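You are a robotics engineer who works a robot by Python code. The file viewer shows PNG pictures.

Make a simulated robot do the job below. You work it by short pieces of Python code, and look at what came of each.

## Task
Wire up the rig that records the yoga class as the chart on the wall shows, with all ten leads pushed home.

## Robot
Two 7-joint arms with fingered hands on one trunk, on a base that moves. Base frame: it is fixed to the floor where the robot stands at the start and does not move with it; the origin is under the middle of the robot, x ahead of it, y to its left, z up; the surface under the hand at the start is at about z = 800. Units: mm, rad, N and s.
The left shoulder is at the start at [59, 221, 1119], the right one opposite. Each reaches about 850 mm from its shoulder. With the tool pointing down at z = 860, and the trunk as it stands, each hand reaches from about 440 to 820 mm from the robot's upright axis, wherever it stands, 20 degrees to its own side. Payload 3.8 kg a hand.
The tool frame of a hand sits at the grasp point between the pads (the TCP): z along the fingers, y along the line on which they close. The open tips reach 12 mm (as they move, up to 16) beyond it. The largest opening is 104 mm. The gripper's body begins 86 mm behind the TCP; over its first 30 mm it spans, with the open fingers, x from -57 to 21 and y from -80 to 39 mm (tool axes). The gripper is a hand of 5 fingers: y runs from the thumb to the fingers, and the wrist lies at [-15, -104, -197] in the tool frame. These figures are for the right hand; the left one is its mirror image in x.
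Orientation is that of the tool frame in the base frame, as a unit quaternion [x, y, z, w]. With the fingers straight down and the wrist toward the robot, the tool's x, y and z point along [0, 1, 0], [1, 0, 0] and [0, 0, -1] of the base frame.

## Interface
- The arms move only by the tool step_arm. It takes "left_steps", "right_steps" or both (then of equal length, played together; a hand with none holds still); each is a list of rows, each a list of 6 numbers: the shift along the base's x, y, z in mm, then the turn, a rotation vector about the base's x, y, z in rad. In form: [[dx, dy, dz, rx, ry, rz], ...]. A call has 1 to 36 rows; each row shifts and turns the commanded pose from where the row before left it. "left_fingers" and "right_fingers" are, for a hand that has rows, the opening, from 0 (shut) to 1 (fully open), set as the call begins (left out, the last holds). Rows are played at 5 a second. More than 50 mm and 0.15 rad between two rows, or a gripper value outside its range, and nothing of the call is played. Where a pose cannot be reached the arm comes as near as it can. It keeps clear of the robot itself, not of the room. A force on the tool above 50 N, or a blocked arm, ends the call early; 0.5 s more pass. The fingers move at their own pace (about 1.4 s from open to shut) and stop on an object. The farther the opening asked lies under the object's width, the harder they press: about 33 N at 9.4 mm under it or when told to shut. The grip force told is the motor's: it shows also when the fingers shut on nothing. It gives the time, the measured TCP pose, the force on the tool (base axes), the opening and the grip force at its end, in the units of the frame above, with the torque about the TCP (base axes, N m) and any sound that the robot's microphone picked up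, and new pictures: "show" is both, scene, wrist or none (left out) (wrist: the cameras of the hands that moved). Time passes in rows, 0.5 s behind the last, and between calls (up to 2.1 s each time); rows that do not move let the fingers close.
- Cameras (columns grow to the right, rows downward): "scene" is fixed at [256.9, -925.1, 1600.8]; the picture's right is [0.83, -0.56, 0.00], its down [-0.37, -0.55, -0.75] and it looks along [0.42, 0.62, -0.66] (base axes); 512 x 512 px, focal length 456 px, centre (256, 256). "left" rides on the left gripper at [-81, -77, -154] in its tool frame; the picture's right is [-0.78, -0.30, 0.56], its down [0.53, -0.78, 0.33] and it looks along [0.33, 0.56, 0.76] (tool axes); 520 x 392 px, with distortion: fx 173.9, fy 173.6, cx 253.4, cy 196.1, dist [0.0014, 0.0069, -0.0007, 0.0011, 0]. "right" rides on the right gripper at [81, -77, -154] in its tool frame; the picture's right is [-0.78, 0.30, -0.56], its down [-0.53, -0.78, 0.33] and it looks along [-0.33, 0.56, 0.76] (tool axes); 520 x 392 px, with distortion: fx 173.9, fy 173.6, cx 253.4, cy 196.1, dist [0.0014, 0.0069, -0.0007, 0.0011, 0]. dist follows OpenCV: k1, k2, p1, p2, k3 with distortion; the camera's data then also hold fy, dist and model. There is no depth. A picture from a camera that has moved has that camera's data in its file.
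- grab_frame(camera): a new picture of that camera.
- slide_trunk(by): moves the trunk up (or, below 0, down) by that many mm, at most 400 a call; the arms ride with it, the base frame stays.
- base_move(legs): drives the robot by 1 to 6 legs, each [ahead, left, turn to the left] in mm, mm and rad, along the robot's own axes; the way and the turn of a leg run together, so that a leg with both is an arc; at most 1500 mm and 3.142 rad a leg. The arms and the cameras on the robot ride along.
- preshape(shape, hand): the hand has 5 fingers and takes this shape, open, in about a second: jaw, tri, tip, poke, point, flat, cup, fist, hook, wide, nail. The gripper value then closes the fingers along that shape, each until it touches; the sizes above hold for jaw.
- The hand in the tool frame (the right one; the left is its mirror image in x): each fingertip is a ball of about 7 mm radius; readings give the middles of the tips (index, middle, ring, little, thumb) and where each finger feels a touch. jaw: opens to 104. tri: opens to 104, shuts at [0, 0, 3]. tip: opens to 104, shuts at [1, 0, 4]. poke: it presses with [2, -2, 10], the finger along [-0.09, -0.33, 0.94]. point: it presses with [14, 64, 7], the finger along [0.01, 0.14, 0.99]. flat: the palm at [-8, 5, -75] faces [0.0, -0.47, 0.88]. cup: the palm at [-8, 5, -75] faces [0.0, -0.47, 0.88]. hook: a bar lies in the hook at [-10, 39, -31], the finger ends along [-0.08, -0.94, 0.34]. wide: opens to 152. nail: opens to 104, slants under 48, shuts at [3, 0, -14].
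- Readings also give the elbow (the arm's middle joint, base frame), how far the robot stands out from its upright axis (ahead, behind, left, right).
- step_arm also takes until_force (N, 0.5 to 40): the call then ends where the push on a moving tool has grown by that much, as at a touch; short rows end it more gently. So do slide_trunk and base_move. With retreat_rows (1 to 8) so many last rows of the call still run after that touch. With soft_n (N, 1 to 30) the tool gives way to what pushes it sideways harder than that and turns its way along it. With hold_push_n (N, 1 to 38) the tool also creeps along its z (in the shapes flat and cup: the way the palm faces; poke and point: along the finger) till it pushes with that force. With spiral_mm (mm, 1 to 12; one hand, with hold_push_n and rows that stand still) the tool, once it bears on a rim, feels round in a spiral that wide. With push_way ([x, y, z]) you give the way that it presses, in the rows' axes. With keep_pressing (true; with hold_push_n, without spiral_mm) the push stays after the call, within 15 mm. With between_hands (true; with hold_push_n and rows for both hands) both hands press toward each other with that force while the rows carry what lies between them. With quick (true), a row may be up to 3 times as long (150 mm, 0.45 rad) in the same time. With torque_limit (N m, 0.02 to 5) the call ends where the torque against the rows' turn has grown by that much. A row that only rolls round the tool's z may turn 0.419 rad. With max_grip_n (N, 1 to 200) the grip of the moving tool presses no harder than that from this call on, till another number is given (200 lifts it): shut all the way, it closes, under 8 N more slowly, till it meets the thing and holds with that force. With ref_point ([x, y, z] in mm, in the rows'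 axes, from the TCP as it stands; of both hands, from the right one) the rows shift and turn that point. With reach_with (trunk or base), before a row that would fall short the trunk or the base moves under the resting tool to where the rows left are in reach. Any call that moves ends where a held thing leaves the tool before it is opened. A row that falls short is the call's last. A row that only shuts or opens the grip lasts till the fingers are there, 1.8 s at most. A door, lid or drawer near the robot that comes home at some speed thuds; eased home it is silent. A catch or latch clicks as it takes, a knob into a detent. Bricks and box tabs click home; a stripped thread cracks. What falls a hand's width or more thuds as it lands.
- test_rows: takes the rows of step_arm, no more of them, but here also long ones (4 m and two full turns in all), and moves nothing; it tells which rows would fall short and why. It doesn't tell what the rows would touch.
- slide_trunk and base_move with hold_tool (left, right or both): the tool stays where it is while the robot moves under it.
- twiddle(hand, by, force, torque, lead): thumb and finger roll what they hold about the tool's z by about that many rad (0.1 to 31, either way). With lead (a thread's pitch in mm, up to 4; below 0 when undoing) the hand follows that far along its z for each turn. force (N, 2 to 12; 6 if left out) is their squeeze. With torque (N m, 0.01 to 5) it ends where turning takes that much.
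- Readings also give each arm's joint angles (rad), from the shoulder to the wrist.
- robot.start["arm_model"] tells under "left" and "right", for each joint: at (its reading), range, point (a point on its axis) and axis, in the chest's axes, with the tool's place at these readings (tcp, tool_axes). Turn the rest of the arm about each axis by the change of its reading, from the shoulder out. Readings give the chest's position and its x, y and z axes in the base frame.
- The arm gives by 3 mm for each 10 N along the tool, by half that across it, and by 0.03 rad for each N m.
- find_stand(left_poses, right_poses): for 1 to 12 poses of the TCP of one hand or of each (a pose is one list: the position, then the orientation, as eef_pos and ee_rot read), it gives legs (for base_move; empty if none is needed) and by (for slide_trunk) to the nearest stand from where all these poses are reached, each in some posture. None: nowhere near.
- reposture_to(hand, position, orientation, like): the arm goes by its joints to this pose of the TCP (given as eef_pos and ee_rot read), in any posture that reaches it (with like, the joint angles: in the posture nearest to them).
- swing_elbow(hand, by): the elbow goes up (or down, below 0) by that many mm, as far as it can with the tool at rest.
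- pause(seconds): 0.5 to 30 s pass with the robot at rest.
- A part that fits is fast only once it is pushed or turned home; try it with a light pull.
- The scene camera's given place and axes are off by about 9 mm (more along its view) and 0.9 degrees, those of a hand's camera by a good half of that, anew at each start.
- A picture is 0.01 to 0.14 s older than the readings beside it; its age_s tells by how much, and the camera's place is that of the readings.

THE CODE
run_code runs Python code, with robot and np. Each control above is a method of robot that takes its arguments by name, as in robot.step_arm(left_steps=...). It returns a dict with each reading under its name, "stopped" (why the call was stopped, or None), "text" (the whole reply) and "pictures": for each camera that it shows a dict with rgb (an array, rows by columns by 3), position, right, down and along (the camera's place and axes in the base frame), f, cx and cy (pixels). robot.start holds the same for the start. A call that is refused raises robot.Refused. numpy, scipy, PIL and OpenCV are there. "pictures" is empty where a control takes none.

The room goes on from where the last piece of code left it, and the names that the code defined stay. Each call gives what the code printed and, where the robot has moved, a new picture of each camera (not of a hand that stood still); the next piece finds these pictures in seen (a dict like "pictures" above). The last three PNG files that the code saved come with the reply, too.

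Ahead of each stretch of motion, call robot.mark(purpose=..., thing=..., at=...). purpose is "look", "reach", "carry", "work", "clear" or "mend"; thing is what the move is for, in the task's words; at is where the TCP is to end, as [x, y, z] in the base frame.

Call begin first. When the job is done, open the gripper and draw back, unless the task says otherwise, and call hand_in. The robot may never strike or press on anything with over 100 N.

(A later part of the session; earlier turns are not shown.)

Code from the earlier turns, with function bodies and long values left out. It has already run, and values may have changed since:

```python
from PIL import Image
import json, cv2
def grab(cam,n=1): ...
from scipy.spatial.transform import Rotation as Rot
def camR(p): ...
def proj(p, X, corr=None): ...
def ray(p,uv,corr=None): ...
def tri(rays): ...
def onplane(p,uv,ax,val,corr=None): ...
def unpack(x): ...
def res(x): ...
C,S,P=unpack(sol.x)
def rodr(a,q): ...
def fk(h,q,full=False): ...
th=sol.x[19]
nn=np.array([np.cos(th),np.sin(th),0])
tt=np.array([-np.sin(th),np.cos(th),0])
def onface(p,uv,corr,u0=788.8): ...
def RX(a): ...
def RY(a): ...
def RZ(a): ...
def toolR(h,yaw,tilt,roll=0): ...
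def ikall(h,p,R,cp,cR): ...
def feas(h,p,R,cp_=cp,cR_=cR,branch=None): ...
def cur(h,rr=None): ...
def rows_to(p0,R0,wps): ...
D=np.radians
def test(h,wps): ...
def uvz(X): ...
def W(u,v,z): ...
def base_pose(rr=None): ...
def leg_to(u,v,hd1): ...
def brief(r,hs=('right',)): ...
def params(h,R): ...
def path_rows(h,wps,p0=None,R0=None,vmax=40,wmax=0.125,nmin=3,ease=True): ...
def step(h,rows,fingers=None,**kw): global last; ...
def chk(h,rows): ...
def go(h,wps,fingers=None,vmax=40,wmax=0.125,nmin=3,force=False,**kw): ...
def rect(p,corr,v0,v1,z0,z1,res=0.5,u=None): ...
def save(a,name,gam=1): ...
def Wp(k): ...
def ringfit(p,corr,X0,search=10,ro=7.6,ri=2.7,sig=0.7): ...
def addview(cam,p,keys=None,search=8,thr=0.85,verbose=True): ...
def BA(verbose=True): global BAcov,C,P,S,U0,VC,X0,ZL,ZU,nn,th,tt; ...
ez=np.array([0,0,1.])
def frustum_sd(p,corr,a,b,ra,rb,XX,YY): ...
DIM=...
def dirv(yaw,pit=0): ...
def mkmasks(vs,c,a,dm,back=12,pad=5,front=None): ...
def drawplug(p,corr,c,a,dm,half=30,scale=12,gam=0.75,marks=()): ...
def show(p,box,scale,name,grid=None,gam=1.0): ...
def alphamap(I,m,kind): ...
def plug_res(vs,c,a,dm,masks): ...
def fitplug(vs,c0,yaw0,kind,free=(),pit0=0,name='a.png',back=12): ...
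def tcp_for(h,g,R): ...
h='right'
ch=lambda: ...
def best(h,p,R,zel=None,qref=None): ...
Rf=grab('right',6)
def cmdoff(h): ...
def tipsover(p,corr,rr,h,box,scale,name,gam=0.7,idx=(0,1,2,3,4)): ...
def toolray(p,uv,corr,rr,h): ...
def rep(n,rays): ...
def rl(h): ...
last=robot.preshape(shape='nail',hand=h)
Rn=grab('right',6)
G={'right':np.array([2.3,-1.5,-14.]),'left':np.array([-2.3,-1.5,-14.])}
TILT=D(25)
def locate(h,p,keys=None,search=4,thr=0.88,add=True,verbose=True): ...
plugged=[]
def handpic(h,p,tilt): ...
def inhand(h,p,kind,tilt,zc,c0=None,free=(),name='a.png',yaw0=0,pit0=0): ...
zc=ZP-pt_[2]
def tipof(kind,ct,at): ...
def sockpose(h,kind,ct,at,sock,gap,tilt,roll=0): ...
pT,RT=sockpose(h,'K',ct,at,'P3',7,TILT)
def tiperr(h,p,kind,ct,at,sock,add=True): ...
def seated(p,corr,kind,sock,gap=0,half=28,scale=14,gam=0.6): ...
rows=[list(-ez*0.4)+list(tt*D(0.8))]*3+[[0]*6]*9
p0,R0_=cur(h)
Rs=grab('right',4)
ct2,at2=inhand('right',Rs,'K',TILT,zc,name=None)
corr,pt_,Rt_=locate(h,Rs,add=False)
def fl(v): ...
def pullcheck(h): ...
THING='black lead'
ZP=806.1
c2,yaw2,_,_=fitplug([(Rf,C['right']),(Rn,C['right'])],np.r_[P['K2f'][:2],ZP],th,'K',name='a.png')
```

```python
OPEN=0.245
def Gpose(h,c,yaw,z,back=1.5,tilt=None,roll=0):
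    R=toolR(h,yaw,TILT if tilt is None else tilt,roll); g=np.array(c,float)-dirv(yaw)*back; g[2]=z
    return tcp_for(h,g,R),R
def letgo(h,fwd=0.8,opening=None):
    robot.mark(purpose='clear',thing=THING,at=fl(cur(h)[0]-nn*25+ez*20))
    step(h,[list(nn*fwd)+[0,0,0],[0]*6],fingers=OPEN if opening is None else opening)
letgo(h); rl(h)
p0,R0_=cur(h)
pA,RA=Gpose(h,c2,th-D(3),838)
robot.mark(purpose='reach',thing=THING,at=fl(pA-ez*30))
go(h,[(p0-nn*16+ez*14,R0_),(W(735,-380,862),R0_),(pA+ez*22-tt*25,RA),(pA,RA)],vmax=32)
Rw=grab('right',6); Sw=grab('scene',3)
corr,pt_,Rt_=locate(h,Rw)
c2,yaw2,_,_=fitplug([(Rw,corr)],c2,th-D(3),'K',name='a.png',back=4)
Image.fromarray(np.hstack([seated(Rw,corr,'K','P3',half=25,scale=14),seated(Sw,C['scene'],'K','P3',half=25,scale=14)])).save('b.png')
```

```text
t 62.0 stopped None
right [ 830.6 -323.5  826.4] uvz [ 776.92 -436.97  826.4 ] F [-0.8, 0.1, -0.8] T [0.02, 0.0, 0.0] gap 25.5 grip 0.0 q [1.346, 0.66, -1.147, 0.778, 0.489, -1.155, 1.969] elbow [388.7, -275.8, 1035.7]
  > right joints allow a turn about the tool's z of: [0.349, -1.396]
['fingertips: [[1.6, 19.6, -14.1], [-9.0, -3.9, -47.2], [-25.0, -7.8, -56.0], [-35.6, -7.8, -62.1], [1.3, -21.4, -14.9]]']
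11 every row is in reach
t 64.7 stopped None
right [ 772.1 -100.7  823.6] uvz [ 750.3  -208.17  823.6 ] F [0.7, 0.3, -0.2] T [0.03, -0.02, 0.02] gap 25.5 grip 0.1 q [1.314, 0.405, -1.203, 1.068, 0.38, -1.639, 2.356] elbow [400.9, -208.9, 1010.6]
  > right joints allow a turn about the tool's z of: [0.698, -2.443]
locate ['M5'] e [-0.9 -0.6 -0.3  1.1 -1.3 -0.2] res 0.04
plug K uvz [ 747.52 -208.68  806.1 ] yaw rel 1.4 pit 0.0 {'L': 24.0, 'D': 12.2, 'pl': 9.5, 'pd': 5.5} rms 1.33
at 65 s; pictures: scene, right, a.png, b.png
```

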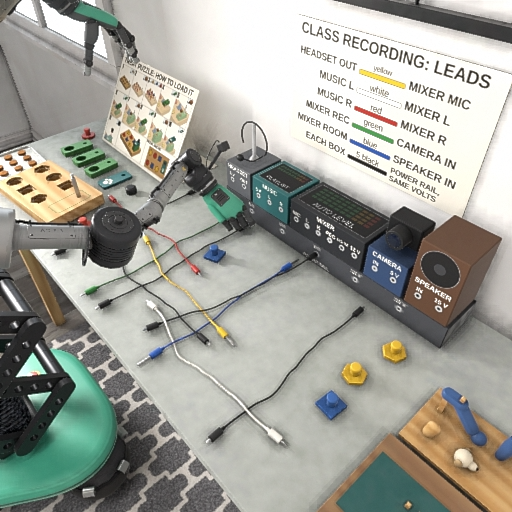

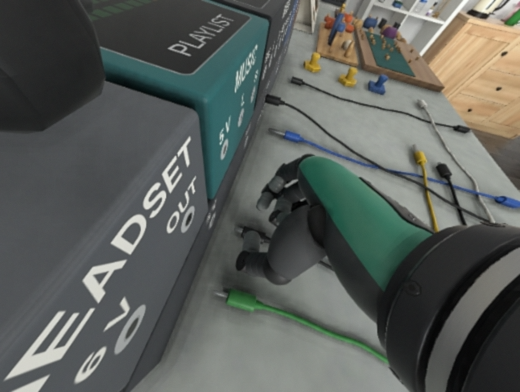

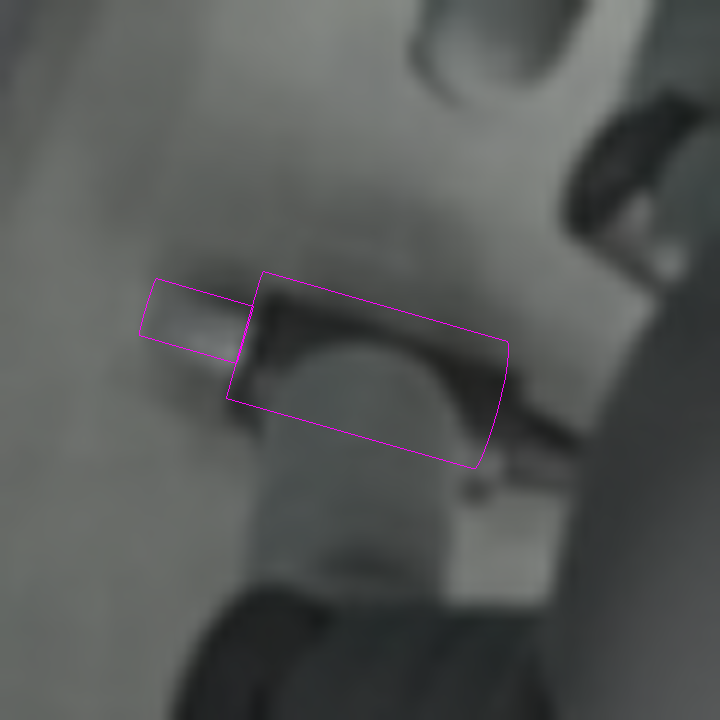

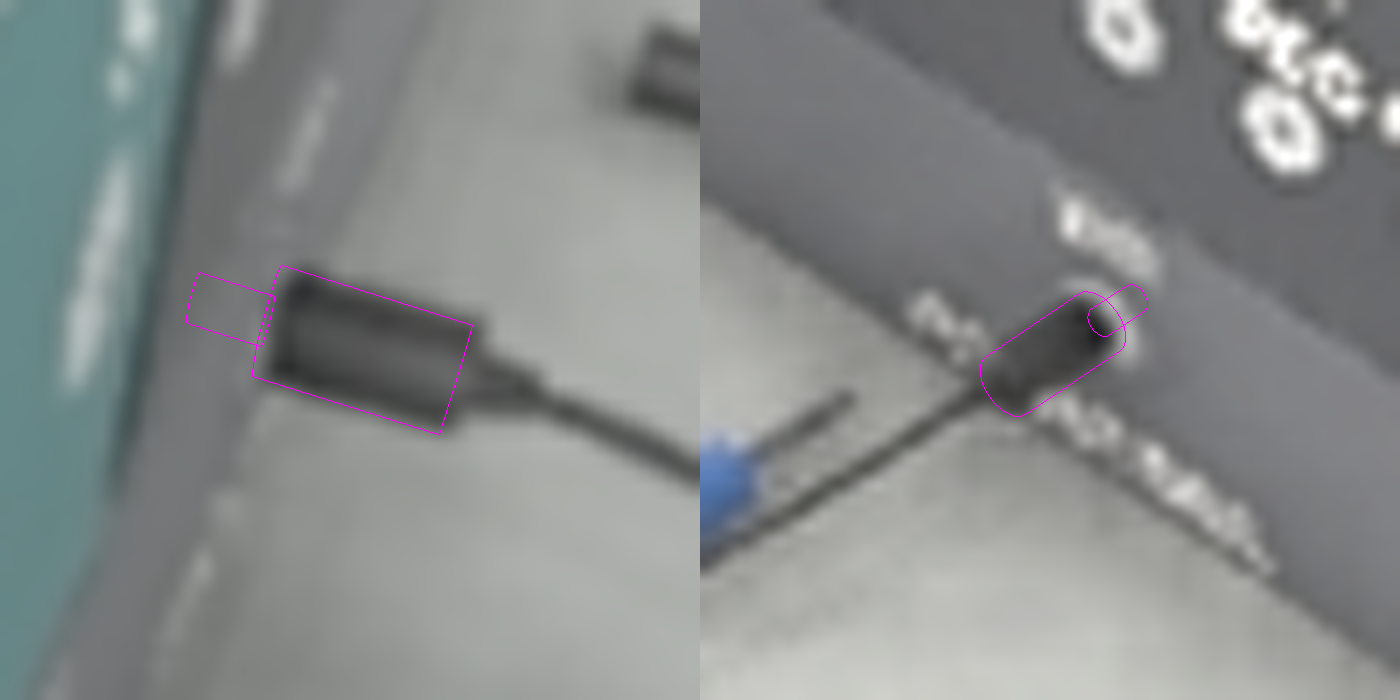

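```python
def camoff(h,pt_): return pt_-cur(h)[0]
def setdown(h,c,yaw,back=1.5,tilt=None,roll=0,via=None,off=(0,0,0)):
    pB,RB=Gpose(h,c,yaw,811,back,tilt,roll); pB=pB+np.array(off)
    robot.mark(purpose='reach',thing=THING,at=fl(pB-ez*4))
    go(h,(via or [])+[(pB,RB)],vmax=22)
    step(h,[[0]*6]*6,hold_push_n=3,push_way=[0,0,-1]); rl(h)
    p0,R0_=cur(h); print('G',uvz(p0+R0_@G[h]))
def shut(h):
    step(h,[[0]*6]*5,fingers=0.0,max_grip_n=5,hold_push_n=3,push_way=[0,0,-1]); rl(h)
    p0,R0_=cur(h); print('G',uvz(p0+R0_@G[h]))
def handview(h,p,scale=9):
    box=(215,175,300,265) if h=='right' else (207,175,292,265)
    return tipsover(p,C[h],last,h,box,scale,None,0.6,idx=(0,4))
c2=W(746.8,-206.6,ZP); yaw2=th-D(2.5)
setdown(h,c2,yaw2)
a1=handview(h,grab(h,3))
Image.fromarray(a1).save('a.png')
```

```text
4 every row is in reach
t 65.9 stopped None
right [ 771.3 -101.7  796.1] uvz [ 749.36 -209.04  796.1 ] F [-0.2, 0.1, 0.2] T [-0.02, -0.01, 0.0] gap 25.5 grip 0.1 q [1.281, 0.379, -1.208, 1.012, 0.365, -1.588, 2.356] elbow [402.7, -201.3, 1002.6]
  > right joints allow a turn about the tool's z of: [0.698, -3.491]
t 67.3 stopped None
right [ 771.6 -100.2  794.4] uvz [ 749.87 -207.6   794.4 ] F [0.2, -0.2, 3.8] T [0.0, 0.02, 0.03] gap 26.0 grip 0.1 q [1.278, 0.375, -1.208, 1.005, 0.361, -1.581, 2.36] elbow [401.9, -197.7, 1001.8]
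  > right joints allow a turn about the tool's z of: [0.698, -3.491]
['mean force: [0.15, -0.01, 1.18]', 'fingertips: [[1.6, 19.6, -14.1], [-9.0, -3.9, -47.2], [-24.6, -7.0, -54.9], [-35.6, -7.8, -62.1], [3.3, -20.6, -14.9]]', 'touch: [[-3.3, 18.5, -8.2], -, -, -, [-1.5, -24.0, -6.7]]']
G [ 746.2  -205.98  808.09]
at 67 s; pictures: scene, right, a.png
```

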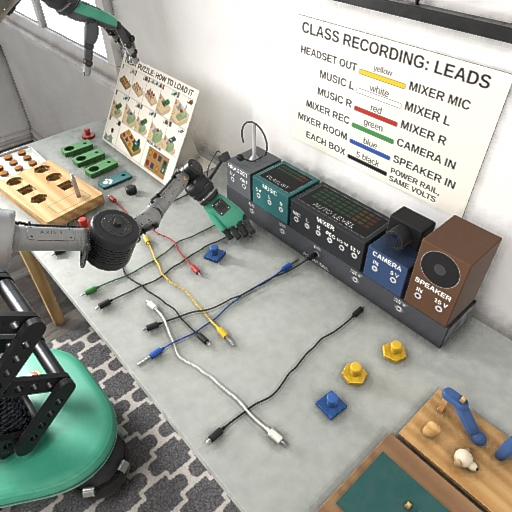

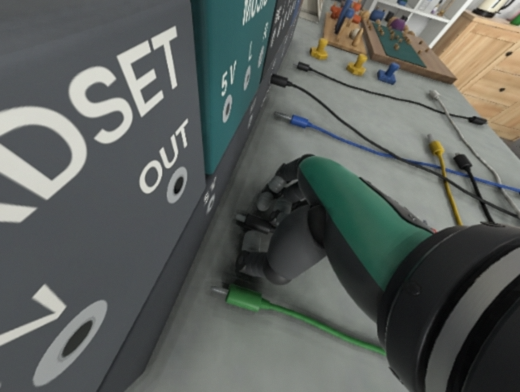

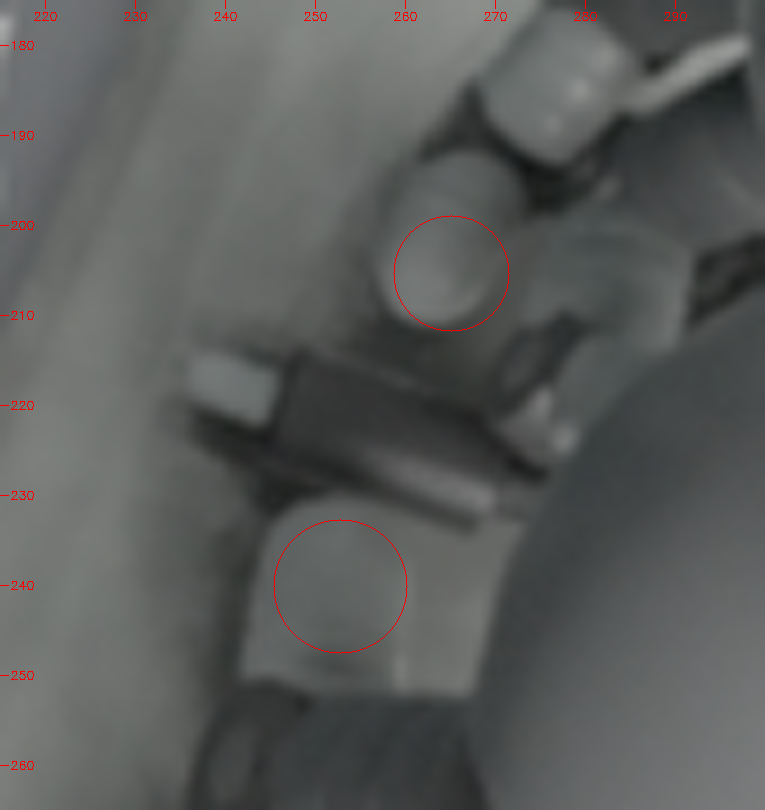

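```python
CT0={hh:toolR(hh,0,TILT).T@np.array([-1.9,0.3*(1 if hh=='right' else -1),10.0]) for hh in('left','right')}
AT0={hh:toolR(hh,0,TILT).T@np.array([1.,0,0]) for hh in('left','right')}
def lift(h):
    step(h,[[0,0,4,0,0,0],[0,0,8,0,0,0],[0,0,8,0,0,0]]); rl(h)
    return last[h+'_finger_gap']
shut(h)
pT,RT=sockpose(h,'K',CT0[h],AT0[h],'P2',14,TILT)
robot.mark(purpose='carry',thing=THING,at=fl(pT))
gp=lift(h)
if 5<gp<12:
    p0,R0_=cur(h)
    go(h,[(W(742,-212,870),R0_),(W(735,-262,930),RT),(W(738,-318,905),RT),(pT,RT)],vmax=25,fingers=0.0,max_grip_n=22); rl(h)
    Rs=grab(h,6)
    ct,at=inhand(h,Rs,'K',TILT,10.0)
    pt_,Rt_,e=tiperr(h,Rs,'K',ct,at,'P2')
```

```text
t 68.8 stopped None
right [ 771.2 -100.7  794. ] uvz [ 749.41 -208.04  794.  ] F [-1.7, 0.0, 2.3] T [0.05, -0.01, -0.01] gap 9.8 grip 5.4 q [1.276, 0.375, -1.208, 1.005, 0.361, -1.58, 2.36] elbow [401.4, -199.9, 1003.9]
  > right joints allow a turn about the tool's z of: [0.524, -3.491]
['mean force: [-0.03, -0.05, 2.92]', 'fingertips: [[4.6, 6.8, -14.3], [-9.6, -2.4, -50.2], [-24.8, -7.3, -58.4], [-36.2, -8.2, -63.7], [2.9, -17.3, -15.8]]', 'touch: [[3.6, 3.0, -13.2], -, -, -, [2.2, -12.8, -12.8]]']
G [ 745.73 -206.42  807.69]
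t 69.8 stopped None
right [772.1 -99.5 810.1] uvz [ 750.47 -206.98  810.1 ] F [-0.2, 0.5, 0.0] T [0.02, 0.0, -0.01] gap 8.9 grip 3.0 q [1.293, 0.391, -1.192, 1.044, 0.367, -1.618, 2.342] elbow [401.6, -203.8, 1008.6]
  > right joints allow a turn about the tool's z of: [0.698, -3.491]
['fingertips: [[3.6, 8.3, -13.8], [-8.5, -3.0, -54.2], [-24.8, -6.2, -61.0], [-36.0, -7.5, -66.6], [2.9, -15.7, -14.9]]', 'touch: [[3.9, 3.1, -14.4], -, -, -, [3.3, -10.2, -14.2]]']
14 every row is in reach
t 73.3 stopped None
right [ 793.4 -209.1  827.2] uvz [ 756.16 -318.48  827.2 ] F [0.0, -0.7, -0.5] T [-0.08, 0.01, -0.02] gap 3.7 grip 10.1 q [1.272, 0.609, -1.115, 1.094, 0.394, -1.477, 2.176] elbow [388.0, -268.7, 1014.4]
  > right joints allow a turn about the tool's z of: [0.698, -1.745]
['fingertips: [[6.4, 7.3, -12.1], [-8.4, -1.2, -59.5], [-25.2, -3.4, -65.1], [-37.5, -6.3, -70.8], [2.9, -13.9, -13.7]]', 'touch: [[5.8, 2.8, -11.0], -, -, -, [5.0, -9.4, -12.3]]']
in hand (level frame) [-1.31  0.98 10.  ] rel G [ 2.52 -0.52 -3.66] yaw 4.6 rms 0.46
locate ['M5', 'ML', 'MR', 'XMIC', 'XL', 'P2'] e [ 1.  -0.3 -1.  -0.3  0.6  0.1] res 0.06
tip - socket (u,v,z) [-14.93   0.77   2.76] axis yaw,pitch [ 4.45 -0.09]
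at 73 s; pictures: scene, right, a.png
```

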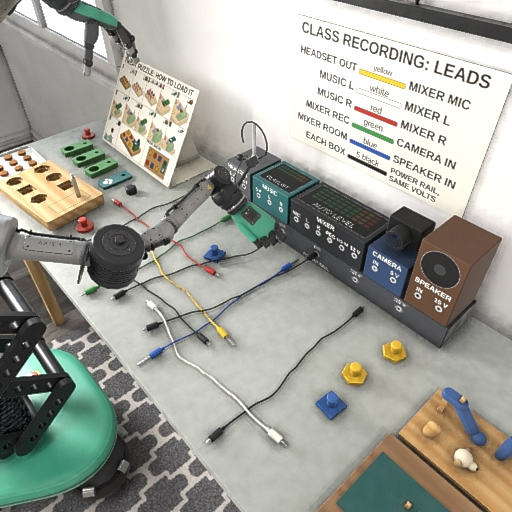

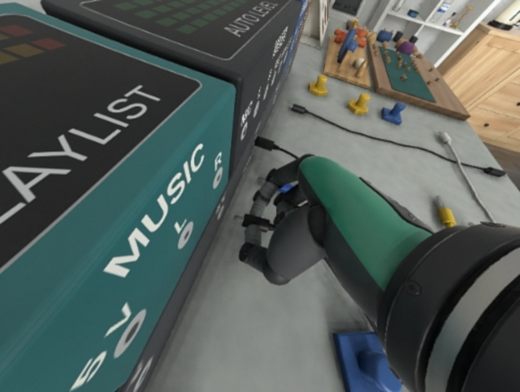

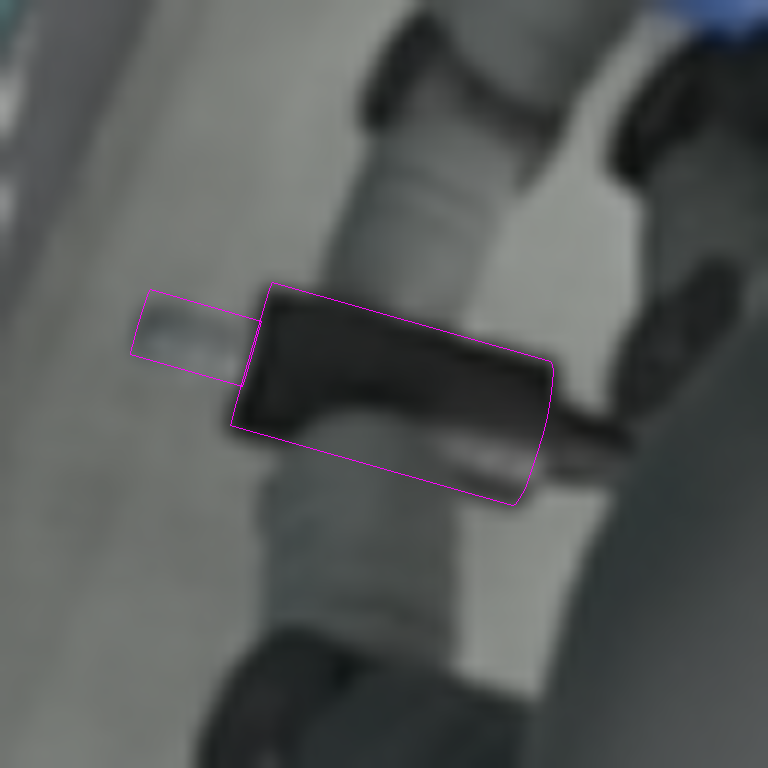

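```python
def align(h,kind,ct,at,sock,pt_,Rt_,gap=2.5,roll=0,tilt=None,dv=0,dz=0,vmax=8):
    pT,RT=sockpose(h,kind,ct,at,sock,gap,TILT if tilt is None else tilt,roll); pT=pT+tt*dv+ez*dz
    rows=path_rows(h,[(pT,RT)],p0=pt_,R0=Rt_,vmax=vmax,wmax=0.06)
    robot.mark(purpose='work',thing=THING,at=fl(pT+nn*(gap+DIM[kind]['pl'])))
    step(h,rows); return pT,RT
def depth(h,kind,ct,at,sock):
    p0,R0_=cur(h); e=uvz(p0+R0_@tipof(kind,ct,at))-uvz(S[sock]); print('tip by readings',e); return e
ct,at=inhand(h,Rs,'K',TILT,10.3,name=None)
pT,RT=align(h,'K',ct,at,'P2',pt_,Rt_)
Rs=grab(h,4); ct,at=inhand(h,Rs,'K',TILT,10.3,name=None); pt_,Rt_,e=tiperr(h,Rs,'K',ct,at,'P2',add=False); depth(h,'K',ct,at,'P2')
d=-tt*e[1]-ez*e[2]
step(h,[list(d/2)+[0,0,0]]*2+[[0]*6]*8,hold_push_n=5,push_way=fl(nn)); rl(h); depth(h,'K',ct,at,'P2')
Image.fromarray(handview(h,grab(h,3))).save('a.png')
```

```text
in hand (level frame) [-1.28  1.13 10.3 ] rel G [ 2.55 -0.37 -3.36] yaw 4.4 rms 0.47
t 74.6 stopped None
right [ 804.2 -206.1  824.7] uvz [ 767.27 -317.03  824.7 ] F [0.7, 0.0, -0.1] T [0.0, 0.02, 0.01] gap 3.7 grip 9.8 q [1.306, 0.515, -1.119, 0.942, 0.367, -1.477, 2.206] elbow [399.4, -238.7, 1018.5]
  > right joints allow a turn about the tool's z of: [0.349, -1.92]
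in hand (level frame) [-1.09  1.29 10.3 ] rel G [ 2.74 -0.21 -3.36] yaw 4.4 rms 0.5
locate ['ML', 'MR', 'XMIC', 'P2'] e [ 0.2 -0.1  0.7  3.9  1.3 -0.8] res 0.41
tip - socket (u,v,z) [-2.1  -0.3  -0.68] axis yaw,pitch [0.06 0.16]
tip by readings [-1.73  0.95 -0.21]
t 76.7 stopped None
right [ 809.9 -205.7  825. ] uvz [ 772.97 -317.43  825.  ] F [-4.3, 1.2, -0.8] T [-0.04, -0.08, 0.02] gap 4.3 grip 22.0 q [1.319, 0.489, -1.117, 0.894, 0.363, -1.459, 2.192] elbow [400.6, -232.0, 1018.4]
  > right joints allow a turn about the tool's z of: [0.349, -1.92]
['mean force: [-2.58, 0.35, -0.66]', 'fingertips: [[3.5, 8.1, -13.4], [-8.4, -1.2, -59.5], [-24.7, -4.1, -65.6], [-36.8, -4.8, -71.3], [4.2, -14.0, -15.3]]', 'touch: [[3.1, 2.5, -10.1], -, -, -, [3.5, -9.0, -11.6]]']
tip by readings [3.95 0.64 0.13]
at 77 s; pictures: scene, right, a.png
```

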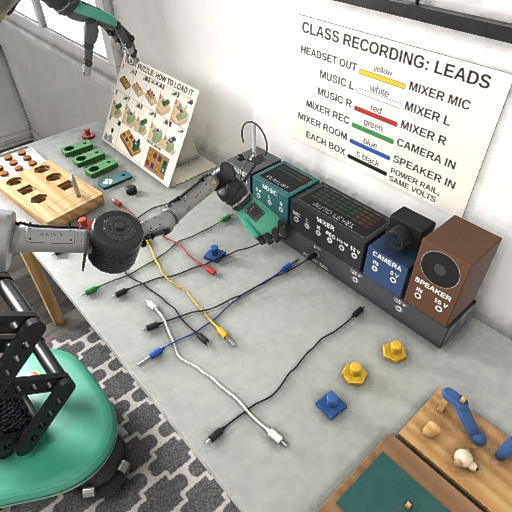

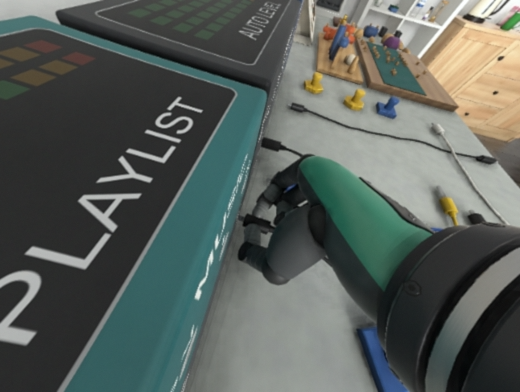

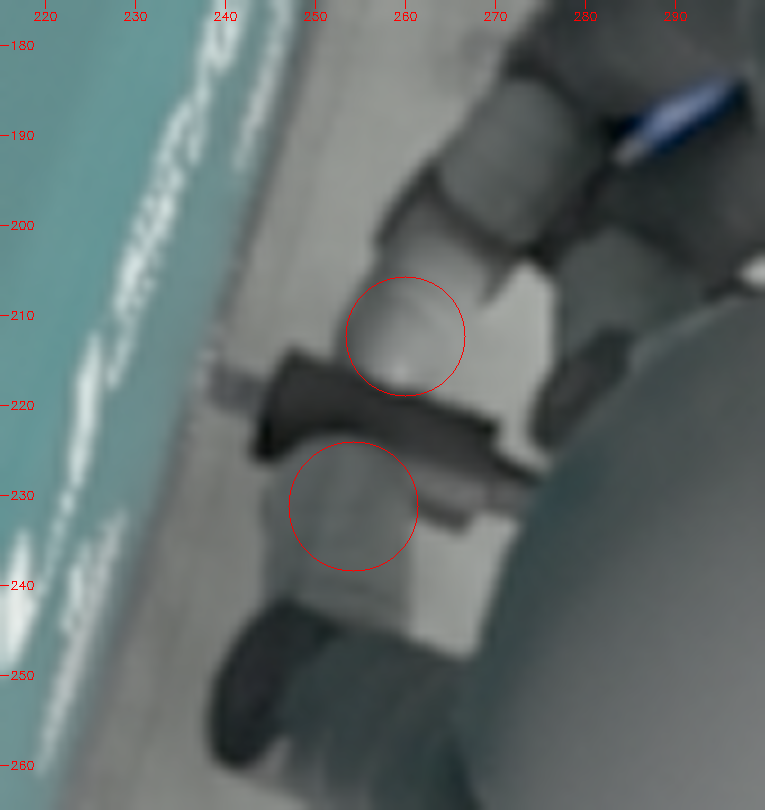

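```python
step(h,[[0]*6]*5,hold_push_n=9,push_way=fl(nn),max_grip_n=18); rl(h); depth(h,'K',ct,at,'P2')
Image.fromarray(handview(h,grab(h,3))).save('a.png')
```

```text
t 78.1 stopped None
right [ 811.2 -204.7  825.9] uvz [ 774.4  -316.63  825.9 ] F [-7.9, 0.0, 0.0] T [0.01, -0.09, 0.04] gap 4.2 grip 18.4 q [1.325, 0.476, -1.117, 0.869, 0.361, -1.452, 2.187] elbow [402.8, -227.7, 1020.8]
  > right joints allow a turn about the tool's z of: [0.349, -1.92]
['mean force: [-5.9, 0.43, -0.31]', 'fingertips: [[3.5, 8.1, -13.4], [-8.4, -1.2, -59.5], [-24.7, -4.1, -65.6], [-36.8, -4.8, -71.3], [2.6, -14.1, -15.1]]', 'touch: [[3.0, 2.5, -9.3], -, -, -, [5.0, -8.9, -10.5]]']
tip by readings [5.38 1.41 1.02]
at 78 s; pictures: scene, a.png
```

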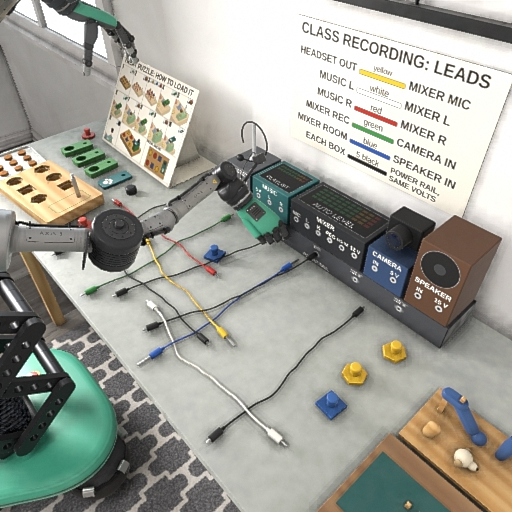

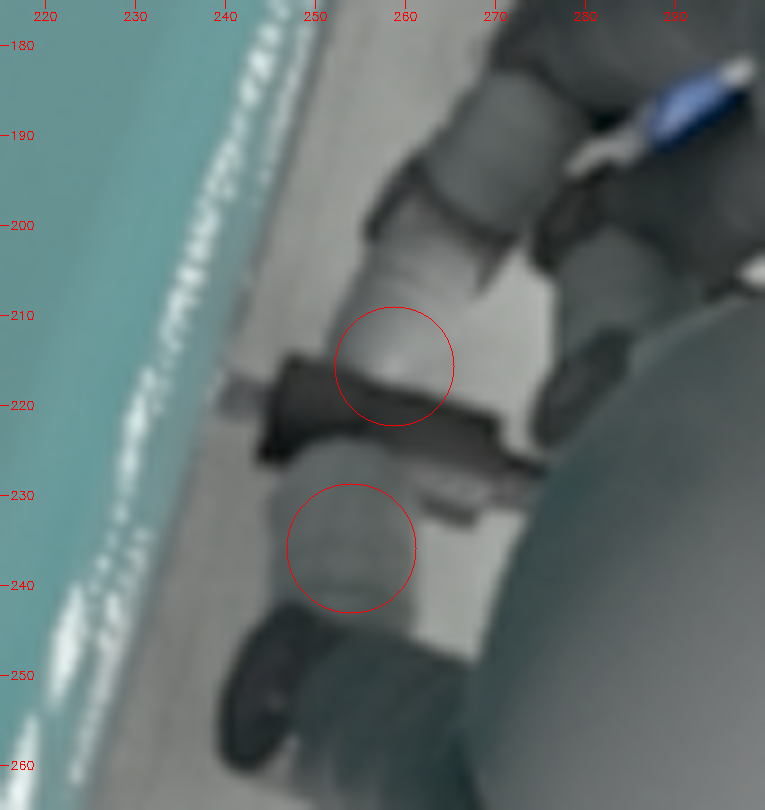

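```python
Rs=grab(h,8); Ss=grab('scene',4); Ls=grab('left',10)
for zc_ in (10.3,8.5):
    ct2,at2=inhand(h,Rs,'K',TILT,zc_,name=None)
    corr,pt_,Rt_=locate(h,Rs,add=False,verbose=False)
    print('front - socket',uvz(pt_+Rt_@(ct2+at2*12))-uvz(S['P2']),'tip',uvz(pt_+Rt_@tipof('K',ct2,at2))-uvz(S['P2']))
Image.fromarray(np.hstack([seated(Rs,corr,'K','P2',gap=5,half=25),seated(Ss,C['scene'],'K','P2',gap=5,half=25),seated(Ls,C['left'],'K','P2',gap=5,half=25)])).save('a.png')
```

```text
in hand (level frame) [-2.17  1.66 10.3 ] rel G [ 1.66  0.16 -3.36] yaw 3.2 rms 0.53
front - socket [-5.7   0.73  2.14] tip [3.8  0.54 2.16]
in hand (level frame) [-2.13  0.77  8.5 ] rel G [ 1.7  -0.73 -5.16] yaw 3.3 rms 0.54
front - socket [-5.72 -0.17  0.34] tip [ 3.78 -0.35  0.36]
at 78 s; pictures: none, as the robot has not moved
```

```python
step(h,[[0]*6]*8,hold_push_n=16,push_way=fl(nn),max_grip_n=22); rl(h); depth(h,'K',ct,at,'P2')
Image.fromarray(handview(h,grab(h,3))).save('a.png')
```

```text
t 80.0 stopped None
right [ 817.7 -204.1  824.8] uvz [ 780.92 -316.95  824.8 ] F [-10.3, 0.3, -0.1] T [-0.03, -0.14, 0.06] gap 4.1 grip 22.3 q [1.339, 0.445, -1.117, 0.808, 0.356, -1.426, 2.175] elbow [405.2, -219.8, 1021.3]
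  > right joints allow a turn about the tool's z of: [0.175, -1.745]
  > heard: snap
['mean force: [-9.94, 0.52, -0.03]', 'fingertips: [[3.5, 8.1, -13.4], [-8.4, -1.2, -59.5], [-24.7, -4.1, -65.6], [-36.8, -4.8, -71.3], [2.6, -14.1, -15.1]]', 'touch: [[3.0, 3.2, -10.4], -, -, -, [3.9, -9.3, -10.6]]']
tip by readings [11.88  1.1  -0.04]
at 80 s; pictures: scene, right, a.png
```

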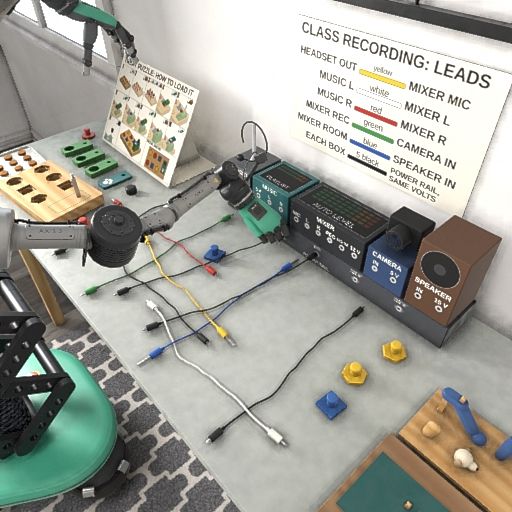

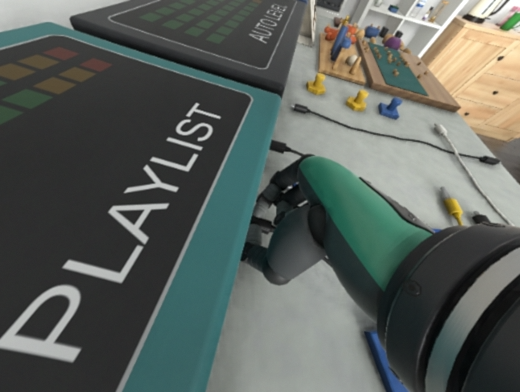

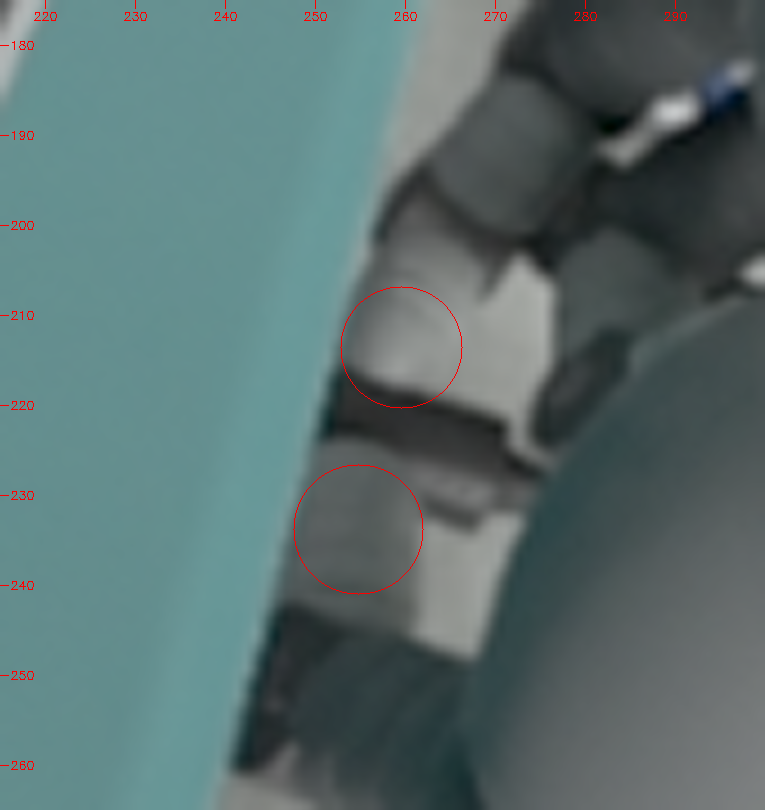

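```python
pullcheck(h); plugged.append('P2'); letgo(h)
def topdown(p,corr,u0,u1,v0,v1,res=0.7,z=804,grid=50,gam=0.8):
    us=np.arange(u1,u0,-res); vs=np.arange(v0,v1,-res); V,U=np.meshgrid(vs,us)
    X=U.reshape(-1,1)*nn+V.reshape(-1,1)*tt+ez*z; uv=proj(p,X,corr)-0.5
    bad=((X-p['position'])@p['along'])<20; uv[bad]=-100
    a=cv2.remap(p['rgb'].astype(np.float32),uv[:,0].reshape(V.shape).astype(np.float32),uv[:,1].reshape(V.shape).astype(np.float32),cv2.INTER_CUBIC)
    a=np.clip(255*(np.clip(a,0,255)/255.)**gam,0,255).astype(np.uint8).copy()
    for u in range(int(np.ceil(u0/grid))*grid,int(u1),grid):
        y=int((u1-u)/res); cv2.putText(a,str(u),(2,y+4),0,0.42,(255,0,0),1)
        for v in range(int(np.ceil(v1/grid))*grid,int(v0),grid): cv2.drawMarker(a,(int((v0-v)/res),y),(255,0,0),cv2.MARKER_CROSS,5,1)
    for v in range(int(np.ceil(v1/grid))*grid,int(v0),grid): cv2.putText(a,str(v),(int((v0-v)/res)-15,a.shape[0]-5),0,0.42,(255,0,0),1)
    return a
Lw=grab('left',12); Sw=grab('scene',3)
Image.fromarray(topdown(Lw,C['left'],280,800,260,-400,0.55)).save('a.png')
Image.fromarray(topdown(Sw,C['scene'],280,800,260,-800,0.7)).save('b.png')
```

```text
t 81.2 stopped None
right [ 814.5 -203.8  824.4] uvz [ 777.79 -316.2   824.4 ] F [5.0, 0.9, -1.2] T [-0.02, 0.08, 0.01] gap 3.8 grip 22.2 q [1.326, 0.468, -1.112, 0.853, 0.356, -1.443, 2.182] elbow [404.9, -226.0, 1020.7]
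  > right joints allow a turn about the tool's z of: [0.349, -1.92]
moved back 3.1 mean F [0.28, 0.31, -0.85]
t 82.9 stopped None
right [ 813.1 -205.9  824.9] uvz [ 776.11 -318.08  824.9 ] F [0.4, -0.3, -0.2] T [0.0, 0.0, -0.01] gap 25.4 grip 0.1 q [1.325, 0.471, -1.11, 0.86, 0.354, -1.447, 2.182] elbow [402.9, -223.4, 1019.2]
  > right joints allow a turn about the tool's z of: [0.349, -1.92]
at 83 s; pictures: scene, right, a.png, b.png
```

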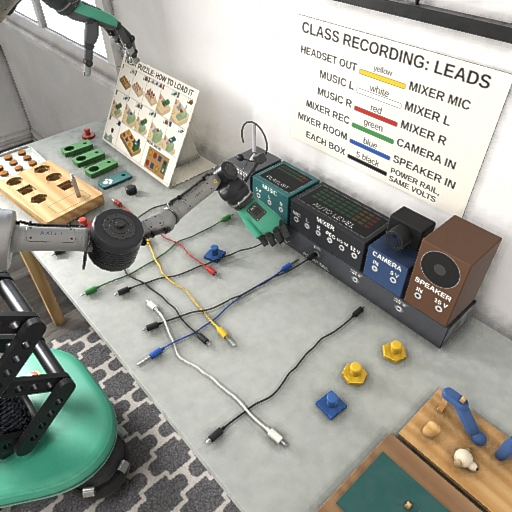

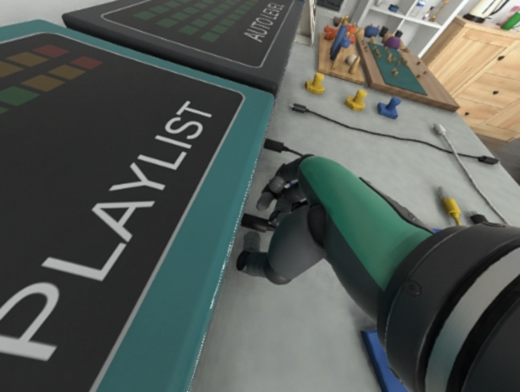

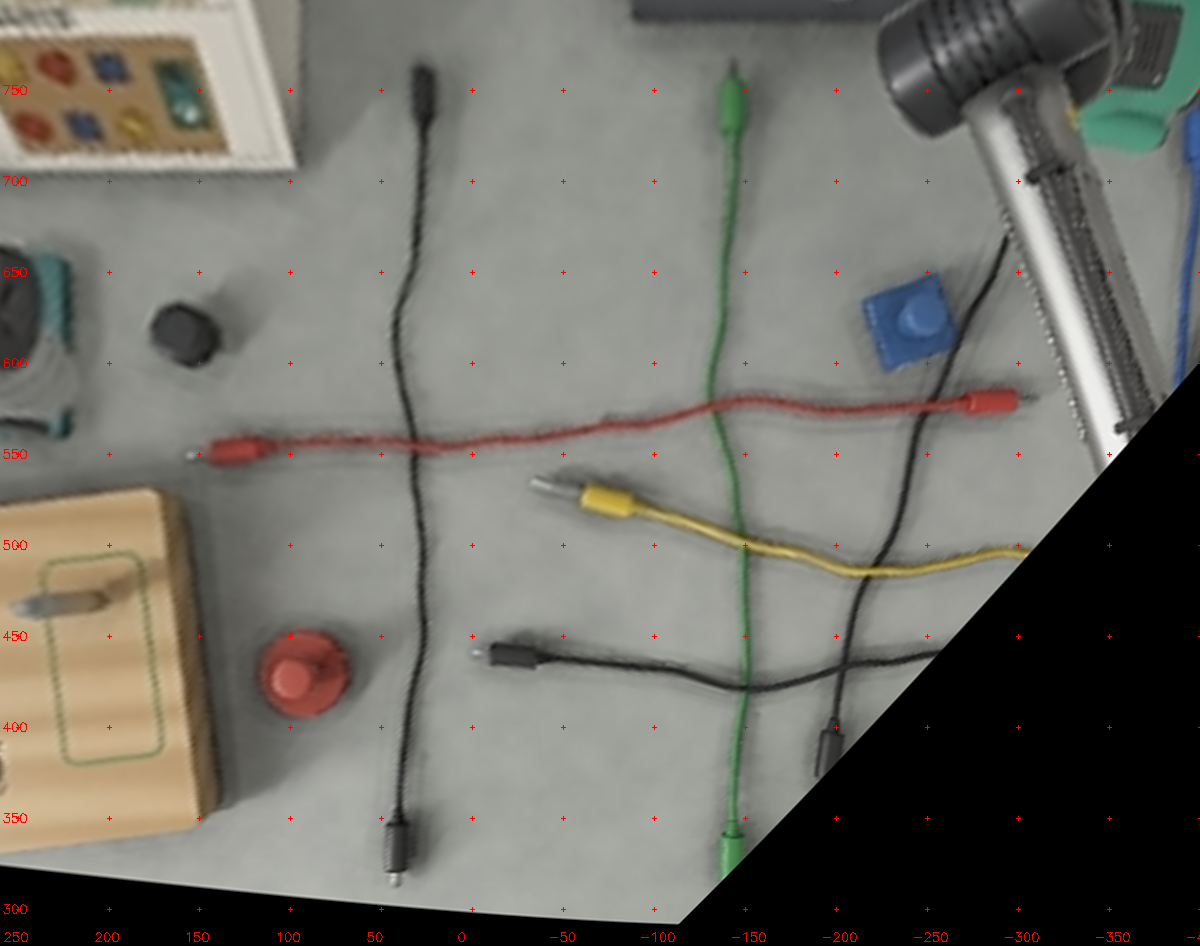

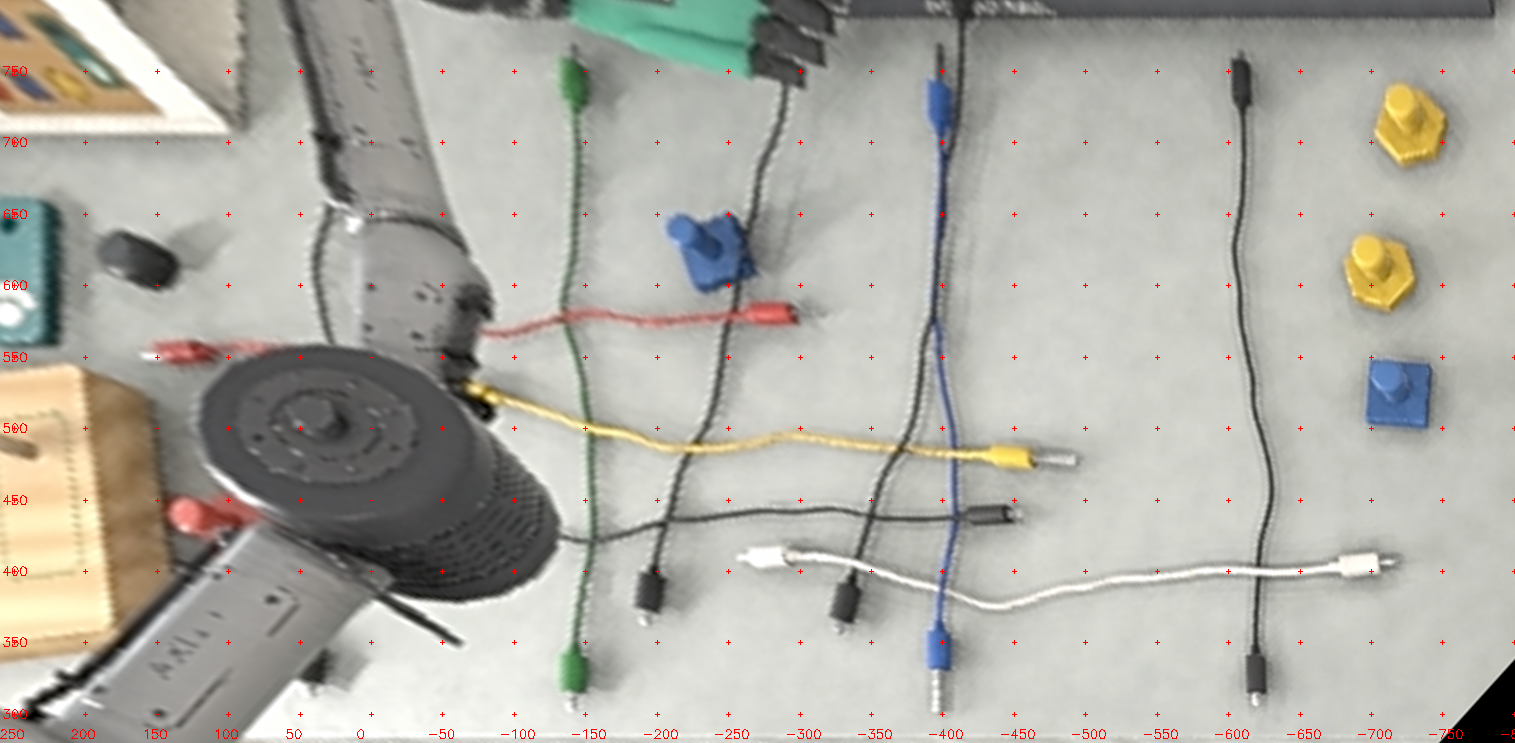

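```python
for k in 'RW': DIM[k].update(L=24,D=12.6)
cR,yR,_,_=fitplug([(Lw,C['left'])],W(552,130,ZP),th+D(92),'R',name=None)
THING='red lead'
p0,R0_=cur(h)
pA,RA=Gpose(h,cR,yR,868)
wps=[(p0-nn*16+ez*14,R0_),(W(715,-285,880),toolR(h,th+D(8),TILT)),(W(600,-20,900),toolR(h,th+D(65),TILT)),(pA,RA)]
robot.mark(purpose='reach',thing=THING,at=fl(pA-ez*60))
go(h,wps)
Rw=grab(h,6); Sw=grab('scene',3)
corr,pt_,Rt_=locate(h,Rw)
cR,yR,_,_=fitplug([(Rw,corr)],cR,yR,'R',name='a.png',back=4,free=('L','D'))
Image.fromarray(np.hstack([seated(Sw,C['scene'],'K','P2',half=25,scale=14),seated(Sw,C['scene'],'K','P3',half=25,scale=14)])).save('b.png')
```

```text
plug R uvz [552.32 129.34 806.1 ] yaw rel 97.5 pit 0.0 {'L': 24.0, 'D': 12.6, 'pl': 13.0, 'pd': 3.2} rms 0.25
17 every row is in reach
t 86.8 stopped None
right [530.8 210.  853.8] uvz [555.04 133.35 853.8 ] F [-0.2, -0.3, -0.5] T [-0.05, 0.01, -0.01] gap 25.5 grip 0.0 q [1.204, 0.482, -1.295, 1.881, 0.632, -1.131, 1.395] elbow [386.7, -232.5, 987.7]
  > right joints allow a turn about the tool's z of: [2.094, -0.698]
locate: no rings
plug R uvz [544.27 153.69 806.1 ] yaw rel 114.3 pit 0.0 {'L': 157.5, 'D': -0.0, 'pl': 13.0, 'pd': 3.2} rms 1.46
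at 87 s; pictures: scene, right, a.png, b.png
```

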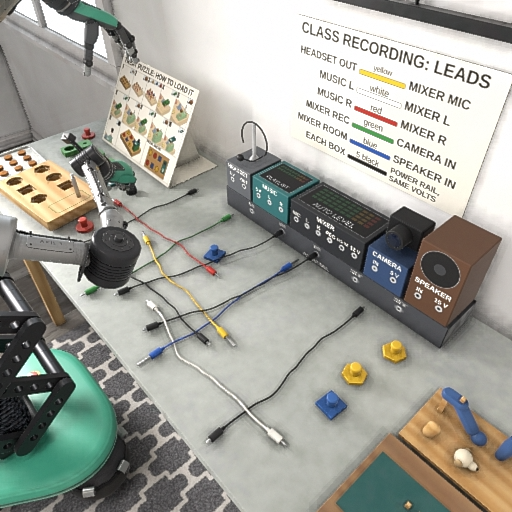

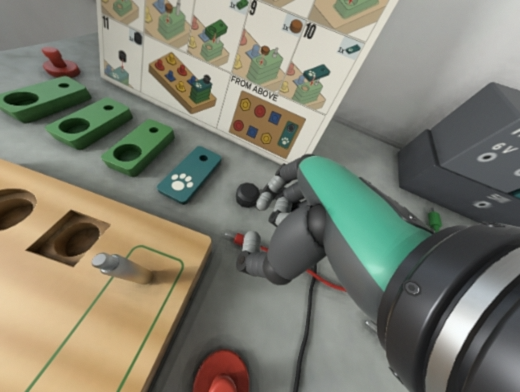

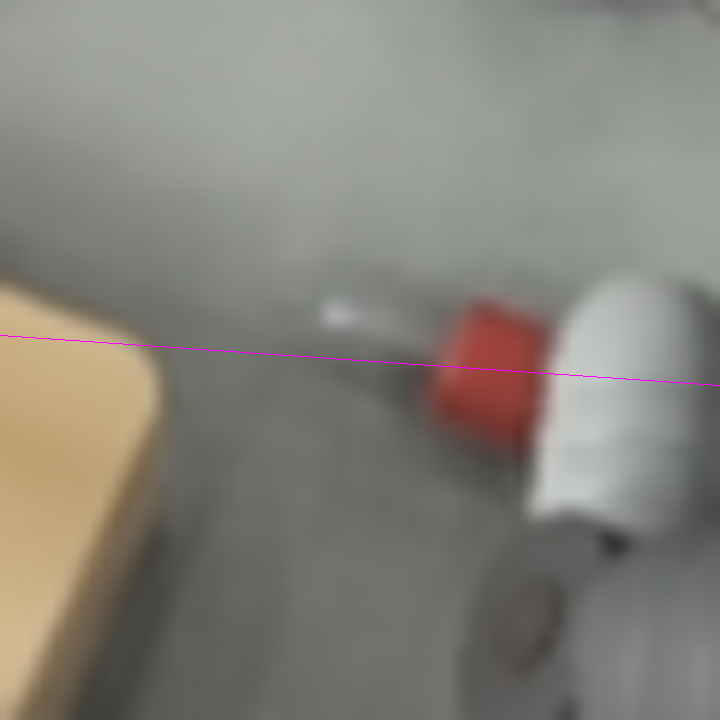

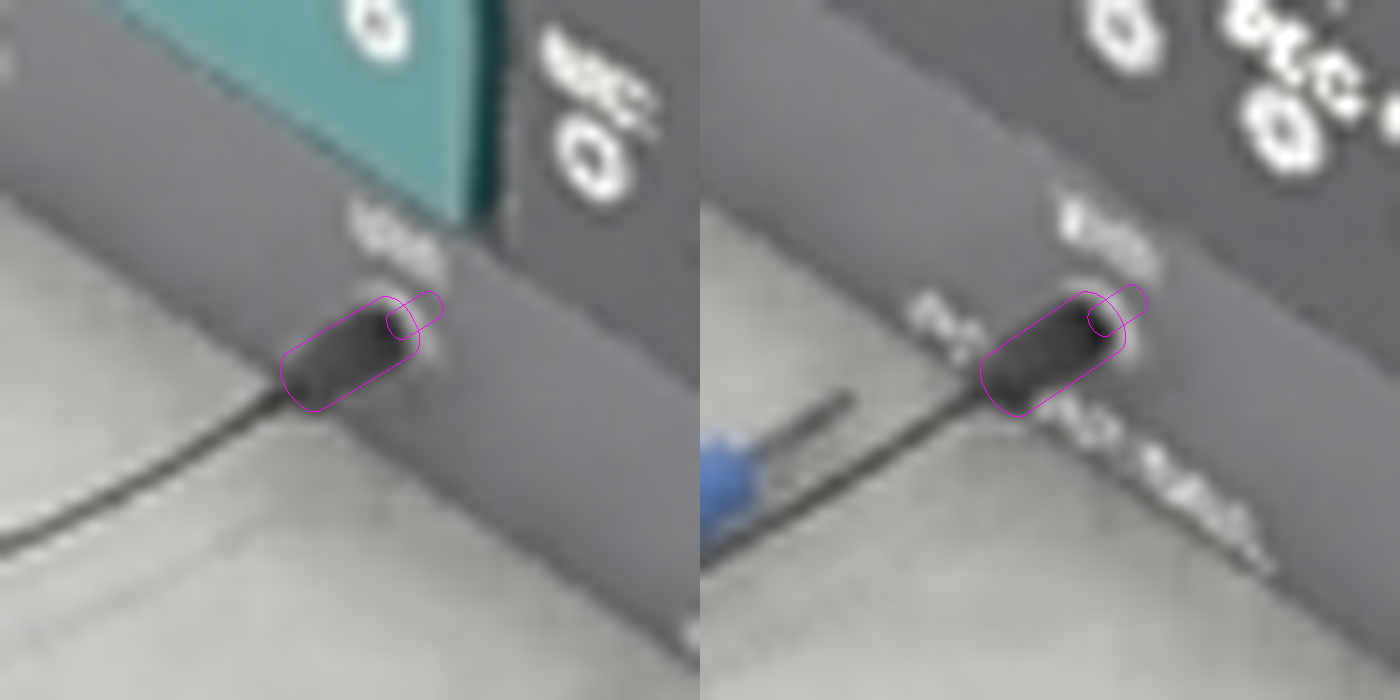

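```python
cR,yR=W(552.3,129.3,ZP),th+D(96)
Image.fromarray(np.hstack([drawplug(Rw,corr,cR,dirv(yR),DIM['R'],30,12),drawplug(Lw,C['left'],cR,dirv(yR),DIM['R'],20,18)])).save('a.png')
Image.fromarray(topdown(Rw,corr,440,700,240,20,0.25,z=806,grid=20)).save('b.png')
```

```text
at 87 s; pictures: a.png, b.png
```

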